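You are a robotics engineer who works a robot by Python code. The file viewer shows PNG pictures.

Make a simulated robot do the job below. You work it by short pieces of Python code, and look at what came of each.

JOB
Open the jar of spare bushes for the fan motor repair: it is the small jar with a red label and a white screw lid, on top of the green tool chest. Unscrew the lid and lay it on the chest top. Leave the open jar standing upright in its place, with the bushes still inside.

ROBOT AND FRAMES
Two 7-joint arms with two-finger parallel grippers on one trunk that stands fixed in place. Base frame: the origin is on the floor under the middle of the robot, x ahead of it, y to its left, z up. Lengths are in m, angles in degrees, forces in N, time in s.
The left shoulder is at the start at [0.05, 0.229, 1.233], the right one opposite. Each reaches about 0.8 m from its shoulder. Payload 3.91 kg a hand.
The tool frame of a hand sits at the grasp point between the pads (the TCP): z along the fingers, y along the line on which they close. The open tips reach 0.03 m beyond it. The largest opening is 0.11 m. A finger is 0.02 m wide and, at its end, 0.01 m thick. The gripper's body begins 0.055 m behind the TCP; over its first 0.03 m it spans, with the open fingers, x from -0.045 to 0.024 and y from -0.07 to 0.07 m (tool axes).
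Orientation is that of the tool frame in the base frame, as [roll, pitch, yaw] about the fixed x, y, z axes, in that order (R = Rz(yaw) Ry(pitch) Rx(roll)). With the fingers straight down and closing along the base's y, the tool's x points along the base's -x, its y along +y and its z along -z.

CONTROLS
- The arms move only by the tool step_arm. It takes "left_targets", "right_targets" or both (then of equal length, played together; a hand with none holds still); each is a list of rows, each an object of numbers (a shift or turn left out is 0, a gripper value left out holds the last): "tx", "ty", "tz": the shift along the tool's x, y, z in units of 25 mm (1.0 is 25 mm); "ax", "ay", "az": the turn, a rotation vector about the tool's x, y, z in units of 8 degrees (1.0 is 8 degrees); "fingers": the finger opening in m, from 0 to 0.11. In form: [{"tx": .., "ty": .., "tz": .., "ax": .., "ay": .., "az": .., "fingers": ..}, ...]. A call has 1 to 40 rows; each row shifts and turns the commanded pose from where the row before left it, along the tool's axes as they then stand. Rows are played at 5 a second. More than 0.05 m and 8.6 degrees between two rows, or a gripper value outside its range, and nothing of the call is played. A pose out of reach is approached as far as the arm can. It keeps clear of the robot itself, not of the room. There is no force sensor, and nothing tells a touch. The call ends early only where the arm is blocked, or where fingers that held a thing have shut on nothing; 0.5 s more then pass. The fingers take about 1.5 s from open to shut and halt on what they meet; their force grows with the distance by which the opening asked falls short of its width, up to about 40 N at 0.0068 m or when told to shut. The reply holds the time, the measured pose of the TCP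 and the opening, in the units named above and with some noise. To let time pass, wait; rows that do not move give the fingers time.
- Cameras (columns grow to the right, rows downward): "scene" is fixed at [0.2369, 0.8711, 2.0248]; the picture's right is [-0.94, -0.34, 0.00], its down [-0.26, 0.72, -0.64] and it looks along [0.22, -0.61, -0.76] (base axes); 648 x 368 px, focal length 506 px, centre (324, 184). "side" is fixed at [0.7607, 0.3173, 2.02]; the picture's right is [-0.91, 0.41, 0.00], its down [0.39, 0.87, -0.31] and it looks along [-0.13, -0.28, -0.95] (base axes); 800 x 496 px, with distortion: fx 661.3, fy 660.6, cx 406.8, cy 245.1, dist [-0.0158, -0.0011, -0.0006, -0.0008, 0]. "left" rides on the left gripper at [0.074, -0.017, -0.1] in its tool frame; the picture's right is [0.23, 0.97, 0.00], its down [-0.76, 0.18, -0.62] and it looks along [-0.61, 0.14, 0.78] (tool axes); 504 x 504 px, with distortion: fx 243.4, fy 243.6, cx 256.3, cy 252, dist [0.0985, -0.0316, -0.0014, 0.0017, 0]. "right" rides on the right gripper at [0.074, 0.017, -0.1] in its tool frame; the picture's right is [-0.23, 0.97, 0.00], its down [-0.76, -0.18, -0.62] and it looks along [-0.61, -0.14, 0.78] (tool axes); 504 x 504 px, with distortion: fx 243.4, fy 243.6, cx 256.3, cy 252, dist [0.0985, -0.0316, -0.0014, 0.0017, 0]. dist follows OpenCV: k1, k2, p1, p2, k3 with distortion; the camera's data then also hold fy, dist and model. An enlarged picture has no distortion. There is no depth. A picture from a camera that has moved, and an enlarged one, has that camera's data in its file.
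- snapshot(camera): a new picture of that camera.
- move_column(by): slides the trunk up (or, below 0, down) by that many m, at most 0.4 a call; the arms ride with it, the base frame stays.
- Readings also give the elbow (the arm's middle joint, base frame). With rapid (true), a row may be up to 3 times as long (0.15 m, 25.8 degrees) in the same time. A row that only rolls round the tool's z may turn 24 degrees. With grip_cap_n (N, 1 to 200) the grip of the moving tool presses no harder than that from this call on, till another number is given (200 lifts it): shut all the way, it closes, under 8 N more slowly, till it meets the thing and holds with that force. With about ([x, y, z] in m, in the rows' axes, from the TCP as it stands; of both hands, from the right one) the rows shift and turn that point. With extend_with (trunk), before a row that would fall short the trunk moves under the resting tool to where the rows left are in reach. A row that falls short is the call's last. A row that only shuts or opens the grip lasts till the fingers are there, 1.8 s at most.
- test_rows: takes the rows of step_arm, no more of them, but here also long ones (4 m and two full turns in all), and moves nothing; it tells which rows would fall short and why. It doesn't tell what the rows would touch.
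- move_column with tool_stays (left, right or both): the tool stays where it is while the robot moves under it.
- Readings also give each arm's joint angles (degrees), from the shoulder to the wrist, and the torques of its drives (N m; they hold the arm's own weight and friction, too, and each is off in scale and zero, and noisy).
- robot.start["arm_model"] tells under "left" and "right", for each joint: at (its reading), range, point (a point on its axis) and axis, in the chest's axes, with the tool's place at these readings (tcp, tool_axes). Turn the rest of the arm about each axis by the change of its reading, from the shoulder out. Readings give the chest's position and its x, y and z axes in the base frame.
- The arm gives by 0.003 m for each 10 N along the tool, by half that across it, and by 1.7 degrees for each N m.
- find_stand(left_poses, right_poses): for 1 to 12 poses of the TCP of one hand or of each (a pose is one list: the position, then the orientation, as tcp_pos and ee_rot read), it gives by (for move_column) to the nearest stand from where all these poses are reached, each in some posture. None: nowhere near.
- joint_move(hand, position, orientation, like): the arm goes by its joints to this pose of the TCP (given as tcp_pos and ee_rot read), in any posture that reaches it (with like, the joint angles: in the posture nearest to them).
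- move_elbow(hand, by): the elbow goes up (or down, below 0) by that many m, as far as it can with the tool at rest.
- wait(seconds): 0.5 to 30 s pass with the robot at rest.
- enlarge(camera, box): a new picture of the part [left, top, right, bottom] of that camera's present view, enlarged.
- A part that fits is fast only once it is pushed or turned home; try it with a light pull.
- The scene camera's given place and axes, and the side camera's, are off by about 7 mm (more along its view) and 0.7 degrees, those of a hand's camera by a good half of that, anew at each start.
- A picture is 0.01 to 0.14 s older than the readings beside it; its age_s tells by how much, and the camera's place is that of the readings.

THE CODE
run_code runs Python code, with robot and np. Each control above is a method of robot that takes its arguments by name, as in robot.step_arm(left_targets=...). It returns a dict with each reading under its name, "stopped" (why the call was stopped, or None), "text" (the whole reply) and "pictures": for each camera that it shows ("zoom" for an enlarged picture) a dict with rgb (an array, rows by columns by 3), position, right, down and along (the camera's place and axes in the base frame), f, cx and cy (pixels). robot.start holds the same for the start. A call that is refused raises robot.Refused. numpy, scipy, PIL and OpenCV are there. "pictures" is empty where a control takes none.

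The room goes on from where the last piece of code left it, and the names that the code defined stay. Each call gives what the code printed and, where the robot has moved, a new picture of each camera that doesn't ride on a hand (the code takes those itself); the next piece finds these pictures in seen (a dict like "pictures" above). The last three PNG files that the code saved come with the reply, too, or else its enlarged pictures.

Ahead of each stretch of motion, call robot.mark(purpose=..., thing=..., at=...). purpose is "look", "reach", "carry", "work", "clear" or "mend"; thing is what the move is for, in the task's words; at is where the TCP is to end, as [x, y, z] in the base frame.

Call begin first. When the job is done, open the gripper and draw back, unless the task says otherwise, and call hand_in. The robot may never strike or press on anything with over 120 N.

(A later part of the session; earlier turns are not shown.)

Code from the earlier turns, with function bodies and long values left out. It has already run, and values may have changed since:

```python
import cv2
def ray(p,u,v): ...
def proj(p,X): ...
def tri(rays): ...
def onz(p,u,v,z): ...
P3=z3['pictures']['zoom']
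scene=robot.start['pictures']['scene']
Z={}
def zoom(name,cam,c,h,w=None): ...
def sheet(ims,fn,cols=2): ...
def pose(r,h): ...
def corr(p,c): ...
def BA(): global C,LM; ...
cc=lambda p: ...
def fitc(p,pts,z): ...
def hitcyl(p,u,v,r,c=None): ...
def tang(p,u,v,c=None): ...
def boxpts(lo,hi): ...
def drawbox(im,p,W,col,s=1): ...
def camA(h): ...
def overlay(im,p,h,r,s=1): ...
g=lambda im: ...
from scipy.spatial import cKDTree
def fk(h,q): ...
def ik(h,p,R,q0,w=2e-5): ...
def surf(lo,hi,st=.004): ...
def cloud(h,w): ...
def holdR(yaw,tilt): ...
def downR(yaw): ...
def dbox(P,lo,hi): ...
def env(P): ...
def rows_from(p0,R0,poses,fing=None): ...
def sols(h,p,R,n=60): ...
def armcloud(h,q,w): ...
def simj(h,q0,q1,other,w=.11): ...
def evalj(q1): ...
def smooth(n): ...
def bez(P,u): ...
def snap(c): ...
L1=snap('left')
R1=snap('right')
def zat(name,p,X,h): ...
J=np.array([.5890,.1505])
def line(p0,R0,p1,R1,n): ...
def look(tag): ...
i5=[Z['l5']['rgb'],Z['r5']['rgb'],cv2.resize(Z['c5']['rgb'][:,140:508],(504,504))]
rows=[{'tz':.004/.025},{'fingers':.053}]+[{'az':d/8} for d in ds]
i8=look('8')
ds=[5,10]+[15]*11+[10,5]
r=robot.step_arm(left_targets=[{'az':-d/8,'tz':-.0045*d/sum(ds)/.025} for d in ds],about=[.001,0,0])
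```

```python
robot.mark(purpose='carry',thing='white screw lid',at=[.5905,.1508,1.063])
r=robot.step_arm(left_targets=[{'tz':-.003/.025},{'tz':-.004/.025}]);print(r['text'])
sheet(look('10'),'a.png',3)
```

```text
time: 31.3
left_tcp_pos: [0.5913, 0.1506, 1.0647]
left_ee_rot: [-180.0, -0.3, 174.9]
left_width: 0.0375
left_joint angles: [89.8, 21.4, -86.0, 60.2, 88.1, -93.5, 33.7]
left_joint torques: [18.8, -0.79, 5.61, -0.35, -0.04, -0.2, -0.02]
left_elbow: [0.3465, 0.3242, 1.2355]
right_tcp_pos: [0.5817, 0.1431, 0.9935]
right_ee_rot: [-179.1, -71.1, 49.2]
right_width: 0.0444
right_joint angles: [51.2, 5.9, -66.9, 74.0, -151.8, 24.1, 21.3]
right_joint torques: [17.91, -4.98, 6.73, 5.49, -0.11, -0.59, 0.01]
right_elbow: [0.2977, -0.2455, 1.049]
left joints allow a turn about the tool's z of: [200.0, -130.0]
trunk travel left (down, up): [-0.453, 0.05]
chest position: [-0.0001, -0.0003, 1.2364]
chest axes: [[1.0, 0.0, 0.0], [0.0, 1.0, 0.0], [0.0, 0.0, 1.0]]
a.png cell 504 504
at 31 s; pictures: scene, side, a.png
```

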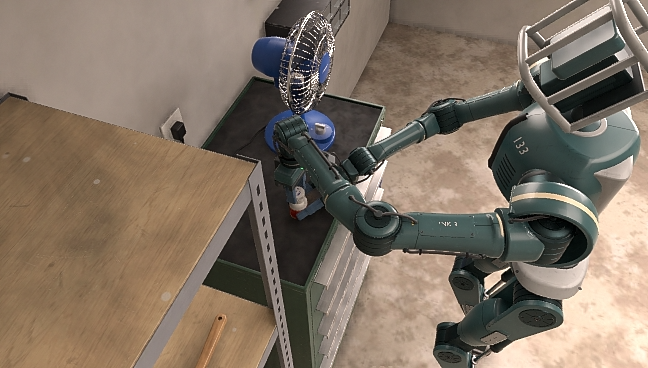

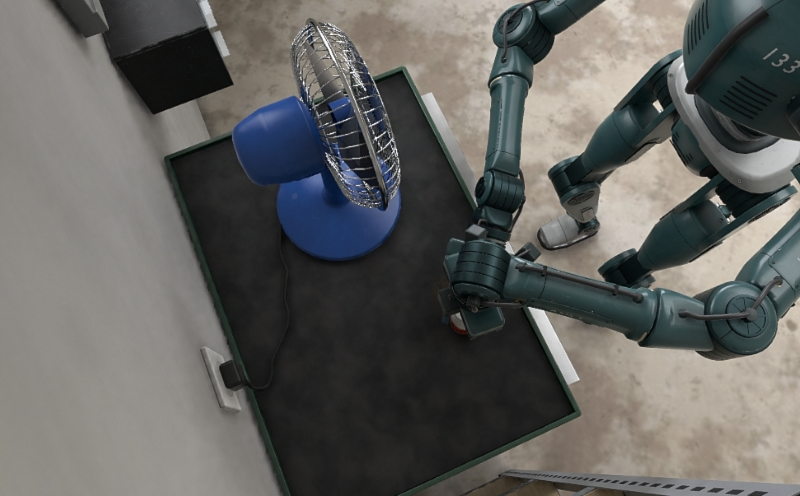

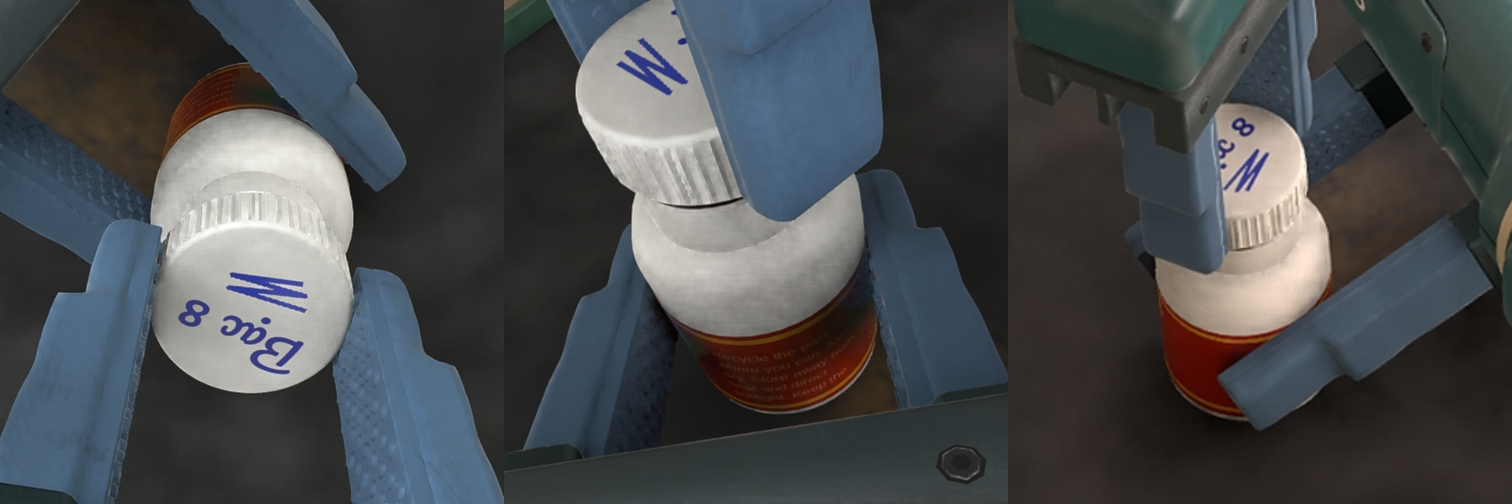

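```python
def ortho(p,z,x0=.565,x1=.615,y0=.075,y1=.118,st=.0004):
    X,Y=np.meshgrid(np.arange(x0,x1,st),np.arange(y0,y1,st));uv=proj(cc(p),np.c_[X.ravel(),Y.ravel(),np.full(X.size,z)]).astype(np.float32)
    im=cv2.remap(p['rgb'].astype(np.float32),uv[:,0].reshape(X.shape),uv[:,1].reshape(X.shape),cv2.INTER_LINEAR)
    g=im[...,0]-im[...,2];return cv2.GaussianBlur(g,(0,0),2)-cv2.GaussianBlur(g,(0,0),10),im
for nm,(A,B) in {'L1-P3':(L1,P3),'L1-R1':(L1,R1),'R1-P3':(R1,P3),'R1-c':(R1,Z['cjar'])}.items():
    sc=[]
    for z in np.arange(.95,.97,.0005):
        kw=dict(x0=.575,x1=.612,y0=.085,y1=.112)
        u=ortho(A,z,**kw)[0].ravel();v=ortho(B,z,**kw)[0].ravel();sc.append((round(np.corrcoef(u,v)[0,1],2),round(z,4)))
    print(nm,[tuple(map(float,s)) for s in sorted(sc)[-3:]])
a=pose(r,'left');b=pose(r,'right')
D=np.array([.595,.255,.997])
PLc=[(bez([a[0],a[0]+[0,0,.035],np.r_[D[:2],1.105],np.r_[D[:2],1.05],D],u),line(*a,D,downR(175),16)[k][1]) for k,u in enumerate(smooth(16))]
q=np.array(r['left_joint angles']);T=cKDTree(armcloud('right',np.array(r['right_joint angles']),.046))
for p,R in PLc:
    q,e=ik('left',p,R,q);A=armcloud('left',q,.04);Hc=p+R.apply(cloud('left',.04))
    dj=np.hypot(np.maximum(np.linalg.norm(Hc[:,:2]-J,axis=1)-.0235,0),np.maximum(Hc[:,2]-1.029,0)).min()
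    print(p.round(3),q.round(),round(T.query(A)[0].min(),3),round(env(A)['post'],3),round(dj,3))
print(robot.test_rows(left_targets=rows_from(*a,PLc))['text'])
```

```text
L1-P3 [(0.22, 0.964), (0.22, 0.9645), (0.22, 0.965)]
L1-R1 [(0.14, 0.9585), (0.15, 0.9575), (0.15, 0.958)]
R1-P3 [(0.28, 0.962), (0.3, 0.961), (0.3, 0.9615)]
R1-c [(0.32, 0.962), (0.32, 0.9625), (0.32, 0.963)]
[0.591 0.151 1.066] [ 90.  22. -86.  61.  88. -94.  34.] 0.022 0.133 0.007
[0.591 0.152 1.07 ] [ 91.  22. -86.  60.  88. -95.  34.] 0.025 0.13 0.011
[0.591 0.155 1.076] [ 91.  22. -86.  61.  89. -95.  33.] 0.03 0.13 0.017
[0.592 0.163 1.082] [ 92.  23. -85.  61.  89. -96.  33.] 0.038 0.13 0.023
[0.592 0.175 1.086] [ 92.  24. -85.  61.  89. -96.  32.] 0.049 0.125 0.027
[0.593 0.19  1.088] [ 92.  26. -85.  61.  89. -96.  30.] 0.058 0.122 0.029
[0.593 0.207 1.086] [ 92.  28. -85.  61.  89. -96.  29.] 0.06 0.111 0.028
[0.594 0.222 1.081] [ 92.  30. -85.  62.  89. -96.  27.] 0.059 0.104 0.028
[0.594 0.235 1.071] [ 91.  31. -86.  62.  88. -95.  26.] 0.055 0.096 0.034
[0.595 0.245 1.058] [ 90.  32. -86.  62.  88. -93.  25.] 0.048 0.091 0.039
[0.595 0.251 1.044] [ 88.  33. -86.  62.  87. -92.  24.] 0.042 0.088 0.041
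[0.595 0.254 1.03 ] [ 87.  33. -87.  61.  87. -90.  24.] 0.038 0.086 0.044
[0.595 0.255 1.016] [ 86.  33. -87.  61.  86. -89.  23.] 0.037 0.085 0.045
[0.595 0.255 1.006] [ 85.  33. -87.  61.  86. -88.  23.] 0.033 0.094 0.041
[0.595 0.255 0.999] [ 84.  33. -87.  61.  86. -87.  23.] 0.032 0.085 0.036
[0.595 0.255 0.997] [ 84.  33. -87.  61.  86. -87.  23.] 0.032 0.085 0.034
every row is in reach
at 31 s; pictures: scene, side
```

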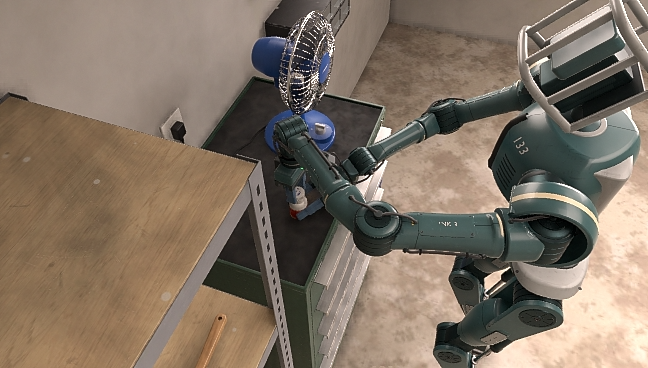

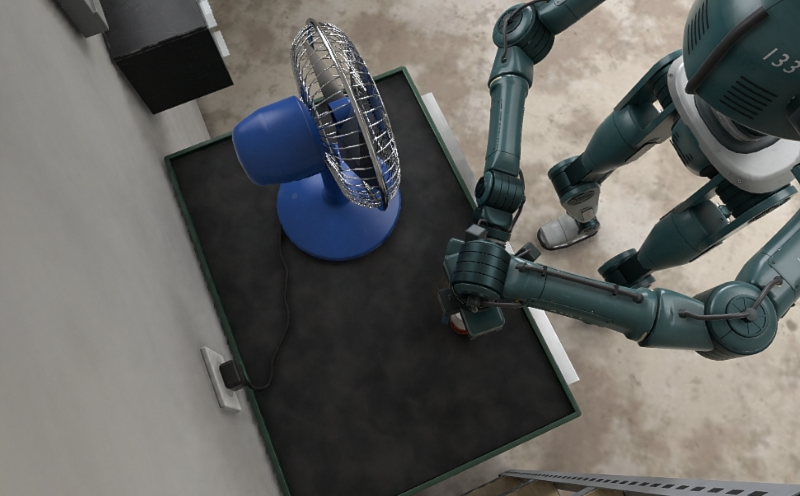

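```python
D=np.array([.595,.255,.9915]);N=19
PLc=[(bez([a[0],a[0]+[0,0,.035],np.r_[D[:2],1.10],np.r_[D[:2],1.04],D],u),line(*a,D,downR(175),N)[k][1]) for k,u in enumerate(smooth(N))]
robot.mark(purpose='carry',thing='white screw lid',at=D.tolist())
r=robot.step_arm(left_targets=rows_from(*a,PLc));print(r['text']);r11=r
R3=snap('right')
sheet([zoom('l11','left',(255,205),85),zat('r11',R3,[.595,.255,.967],50),zoom('r11b','right',(255,215),80)],'a.png',3)
sheet([zoom('s11','side',(465,315),26,42),zat('c11',scene,[.595,.255,.967],30)],'b.png')
```

```text
time: 35.2
left_tcp_pos: [0.5942, 0.2564, 0.9921]
left_ee_rot: [179.8, 0.1, 174.9]
left_width: 0.0375
left_joint angles: [83.3, 32.3, -87.4, 60.2, 85.5, -86.3, 22.8]
left_joint torques: [16.32, 0.02, 5.19, 0.47, -0.21, 0.0, 0.01]
left_elbow: [0.3183, 0.3772, 1.2003]
right_tcp_pos: [0.5819, 0.1428, 0.9937]
right_ee_rot: [-179.1, -71.1, 49.2]
right_width: 0.0444
right_joint angles: [51.4, 6.0, -66.8, 74.3, -151.6, 24.5, 21.3]
right_joint torques: [17.82, -5.85, 6.78, 5.41, -0.21, -0.53, -0.02]
right_elbow: [0.3016, -0.2434, 1.0459]
left joints allow a turn about the tool's z of: [190.0, -150.0]
trunk travel left (down, up): [-0.453, 0.05]
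chest position: [-0.0007, -0.0, 1.2337]
chest axes: [[1.0, 0.0, 0.0001], [0.0, 1.0, 0.0], [-0.0001, 0.0, 1.0]]
a.png cell 504 504
b.png cell 800 499
at 35 s; pictures: scene, side, a.png, b.png
```

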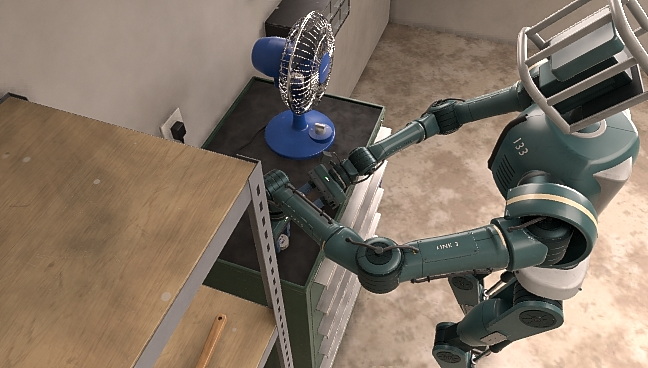

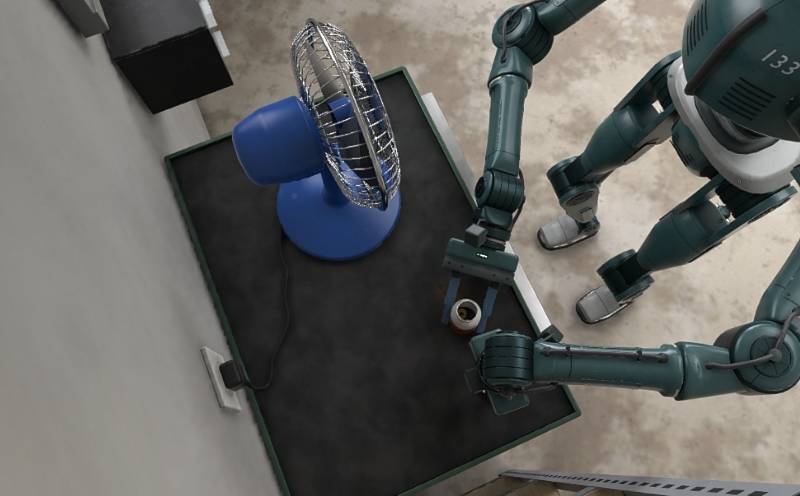

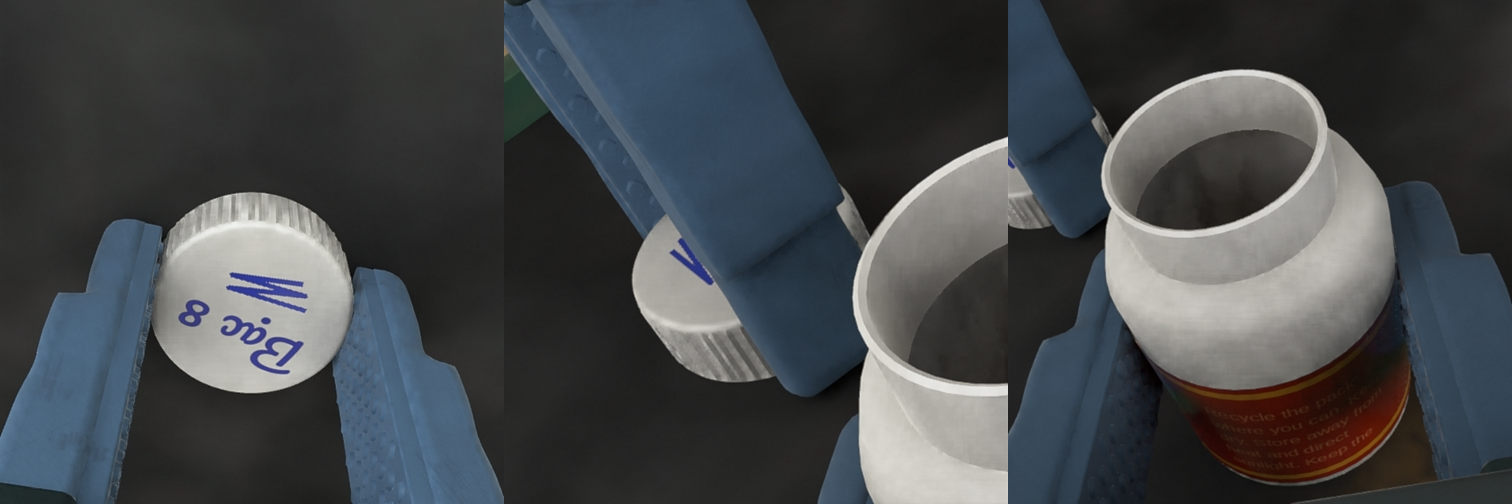

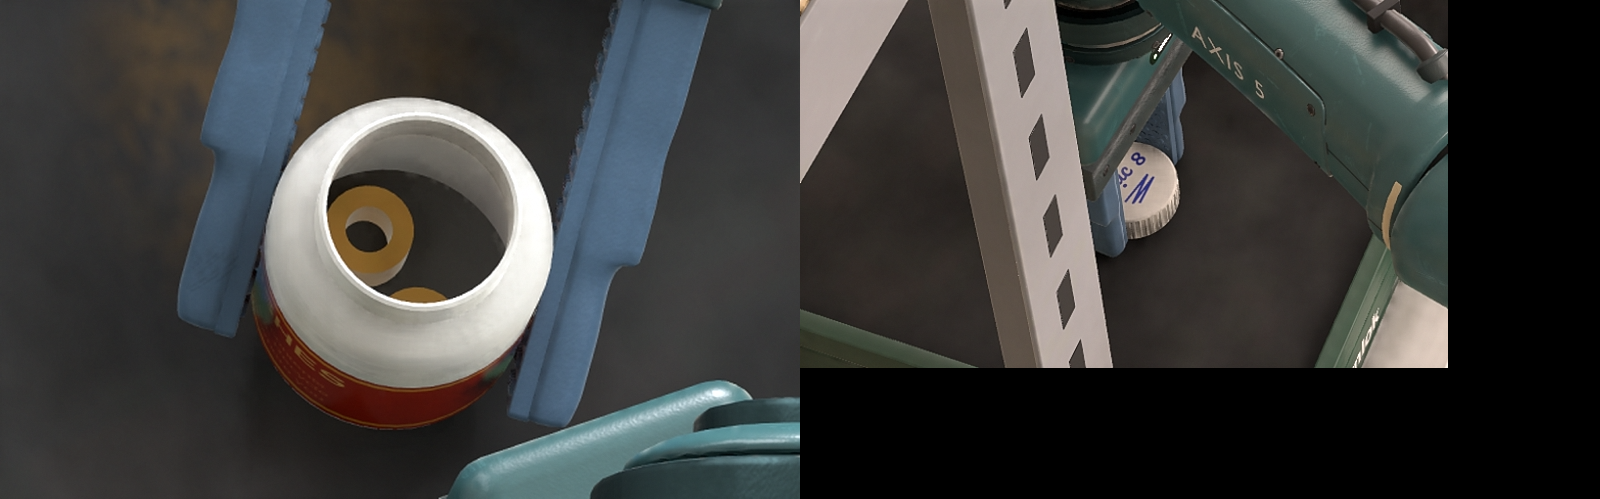

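```python
a=pose(r,'left');b=pose(r,'right');N=10
eL=a[0]+[-.05,0,.13];eR=b[0]-b[1].apply([0,0,.12])+[0,0,.03]
PL=[(bez([a[0],a[0]+[0,0,.09],eL],u),a[1]) for u in smooth(N)]
PR=[(bez([b[0],b[0]-b[1].apply([0,0,.07]),eR],u),b[1]) for u in smooth(N)]
rl=[{'fingers':.062}]+rows_from(*a,PL,np.linspace(.066,.1,N));rr=[{'fingers':.07}]+rows_from(*b,PR,np.linspace(.074,.105,N))
t=robot.test_rows(left_targets=rl,right_targets=rr)['text'];print(t)
q=np.array(r['left_joint angles']);q2=np.array(r['right_joint angles']);m=[]
for A,B in zip(PL,PR):
    q,_=ik('left',*A,q);q2,_=ik('right',*B,q2);ca=armcloud('left',q,.09);cb=armcloud('right',q2,.09);e=env(np.vstack([ca,cb]))
    m.append([cKDTree(ca).query(cb)[0].min(),e['post'],e['fan']])
print(np.min(m,0))
if t.startswith('every') and np.min(m)>.02:
    robot.mark(purpose='clear',thing='white screw lid and open jar',at=eL.tolist())
    r=robot.step_arm(left_targets=rl,right_targets=rr);print(r['text'])
    R4=snap('right');L4=snap('left')
    sheet([L4['rgb'],R4['rgb'],zat('r12',R4,[.592,.19,.98],60)],'a.png',3)
    sheet([zoom('s12','side',(475,345),60,96),zoom('c12','scene',(295,222),40,70)],'b.png')
```

```text
every row is in reach
[0.01304711 0.0818982  0.07267388]
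at 35 s; pictures: scene, side
```

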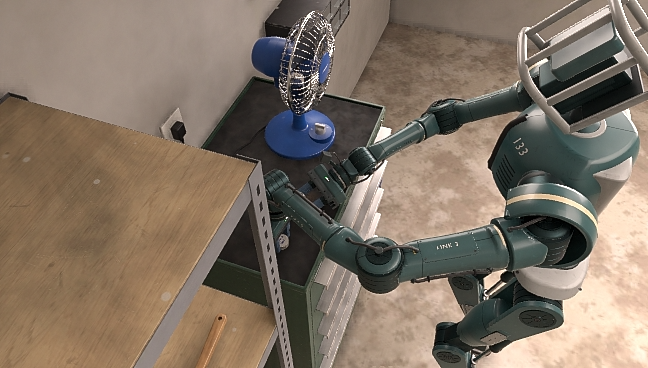

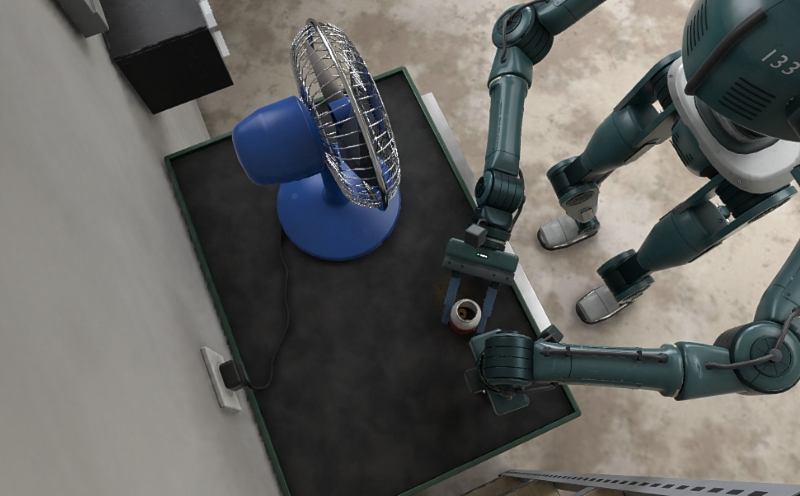

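```python
wl=.058+.042*smooth(N);wr=.066+.04*smooth(N)
rl=[{'fingers':.058}]+rows_from(*a,PL,wl);rr=[{'fingers':.066}]+rows_from(*b,PR,wr)
q=np.array(r['left_joint angles']);q2=np.array(r['right_joint angles']);m=[]
for A,B,u,v in zip(PL,PR,wl,wr):
    q,_=ik('left',*A,q);q2,_=ik('right',*B,q2);ca=armcloud('left',q,u);cb=armcloud('right',q2,v);e=env(np.vstack([ca,cb]))
    m.append([cKDTree(ca).query(cb)[0].min(),e['post'],e['fan']])
print(np.min(m,0))
if np.min(m)>.02:
    robot.mark(purpose='clear',thing='white screw lid and open jar',at=eL.tolist())
    r=robot.step_arm(left_targets=rl,right_targets=rr);print(r['text'])
    R4=snap('right');L4=snap('left')
    sheet([L4['rgb'],R4['rgb'],zat('r12',R4,[.592,.19,.98],60)],'a.png',3)
    sheet([zoom('s12','side',(475,345),60,96),zoom('c12','scene',(295,222),40,70)],'b.png')
```

```text
[0.02359198 0.08266395 0.06577075]
time: 38.3
left_tcp_pos: [0.546, 0.2552, 1.1206]
left_ee_rot: [-179.8, -0.1, 174.8]
left_width: 0.0992
left_joint angles: [95.4, 40.8, -84.2, 77.1, 92.2, -100.0, 31.5]
left_joint torques: [16.76, -0.48, 6.24, -0.41, -0.05, -0.21, 0.0]
left_elbow: [0.2976, 0.419, 1.2596]
right_tcp_pos: [0.5086, 0.0573, 1.0621]
right_ee_rot: [-179.7, -71.0, 49.4]
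right_width: 0.1046
right_joint angles: [47.8, 25.0, -61.3, 108.6, -152.4, 40.4, 28.1]
right_joint torques: [15.29, -2.27, 7.26, 4.07, -0.37, -0.52, -0.06]
right_elbow: [0.2683, -0.3423, 1.044]
left joints allow a turn about the tool's z of: [200.0, -140.0]
right joints allow a turn about the tool's z of: [120.0, -230.0]
trunk travel left (down, up): [-0.453, 0.05]
chest position: [-0.0007, 0.0009, 1.232]
chest axes: [[1.0, 0.0, 0.0], [0.0, 1.0, 0.0], [0.0, 0.0, 1.0]]
a.png cell 504 504
b.png cell 800 499
at 38 s; pictures: scene, side, a.png, b.png
```

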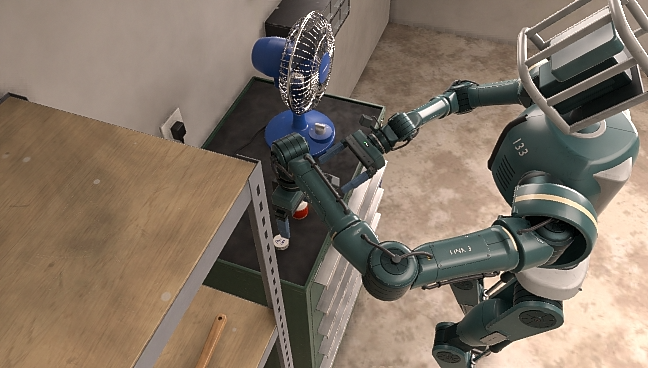

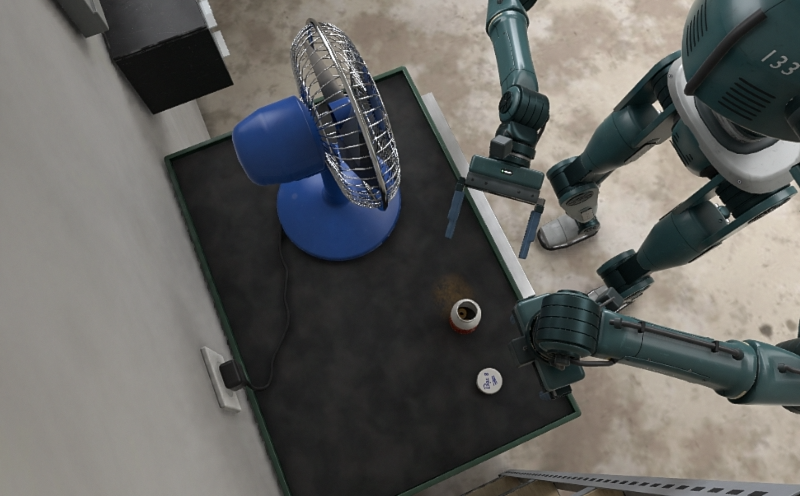

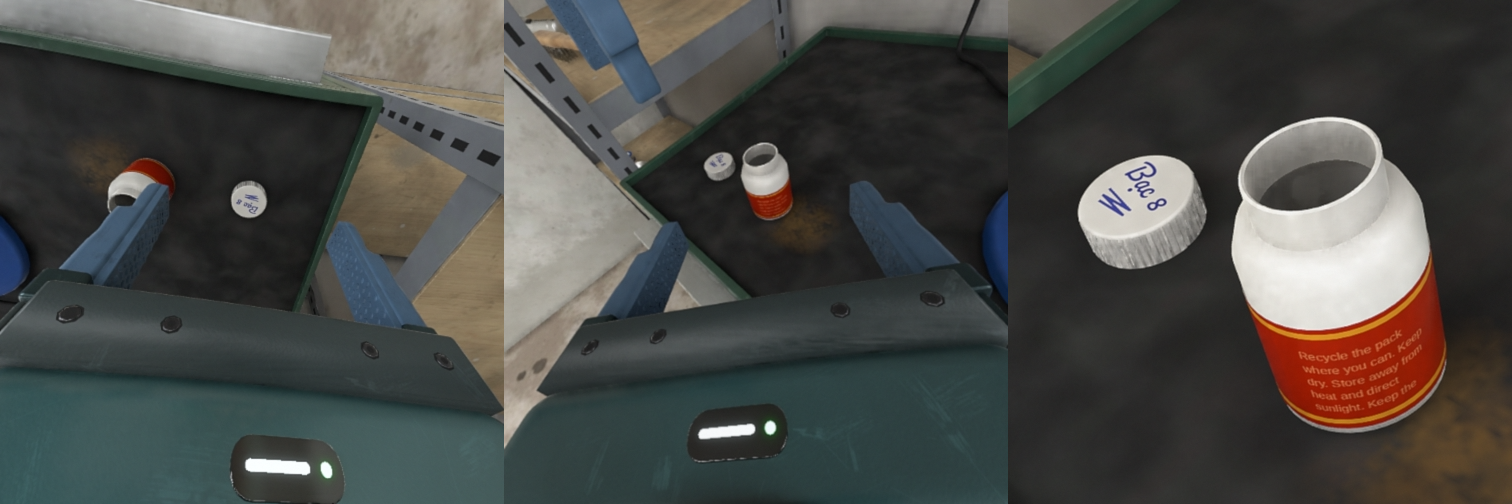

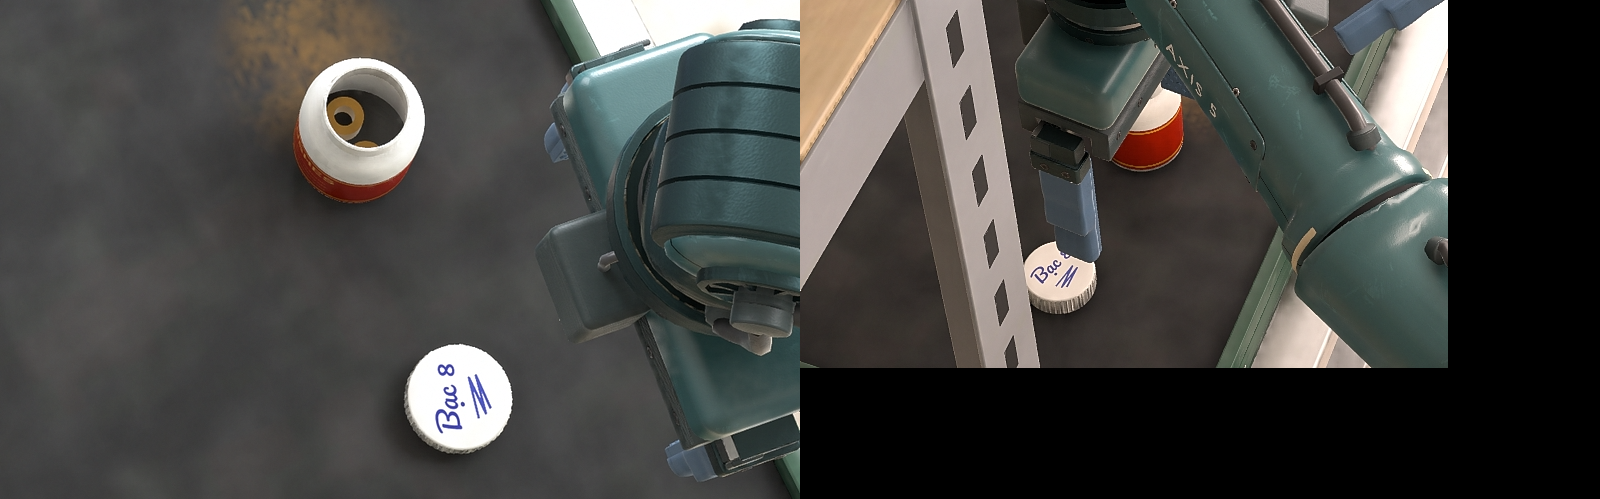

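Request:
hand_in()

```text
Handed in.
```

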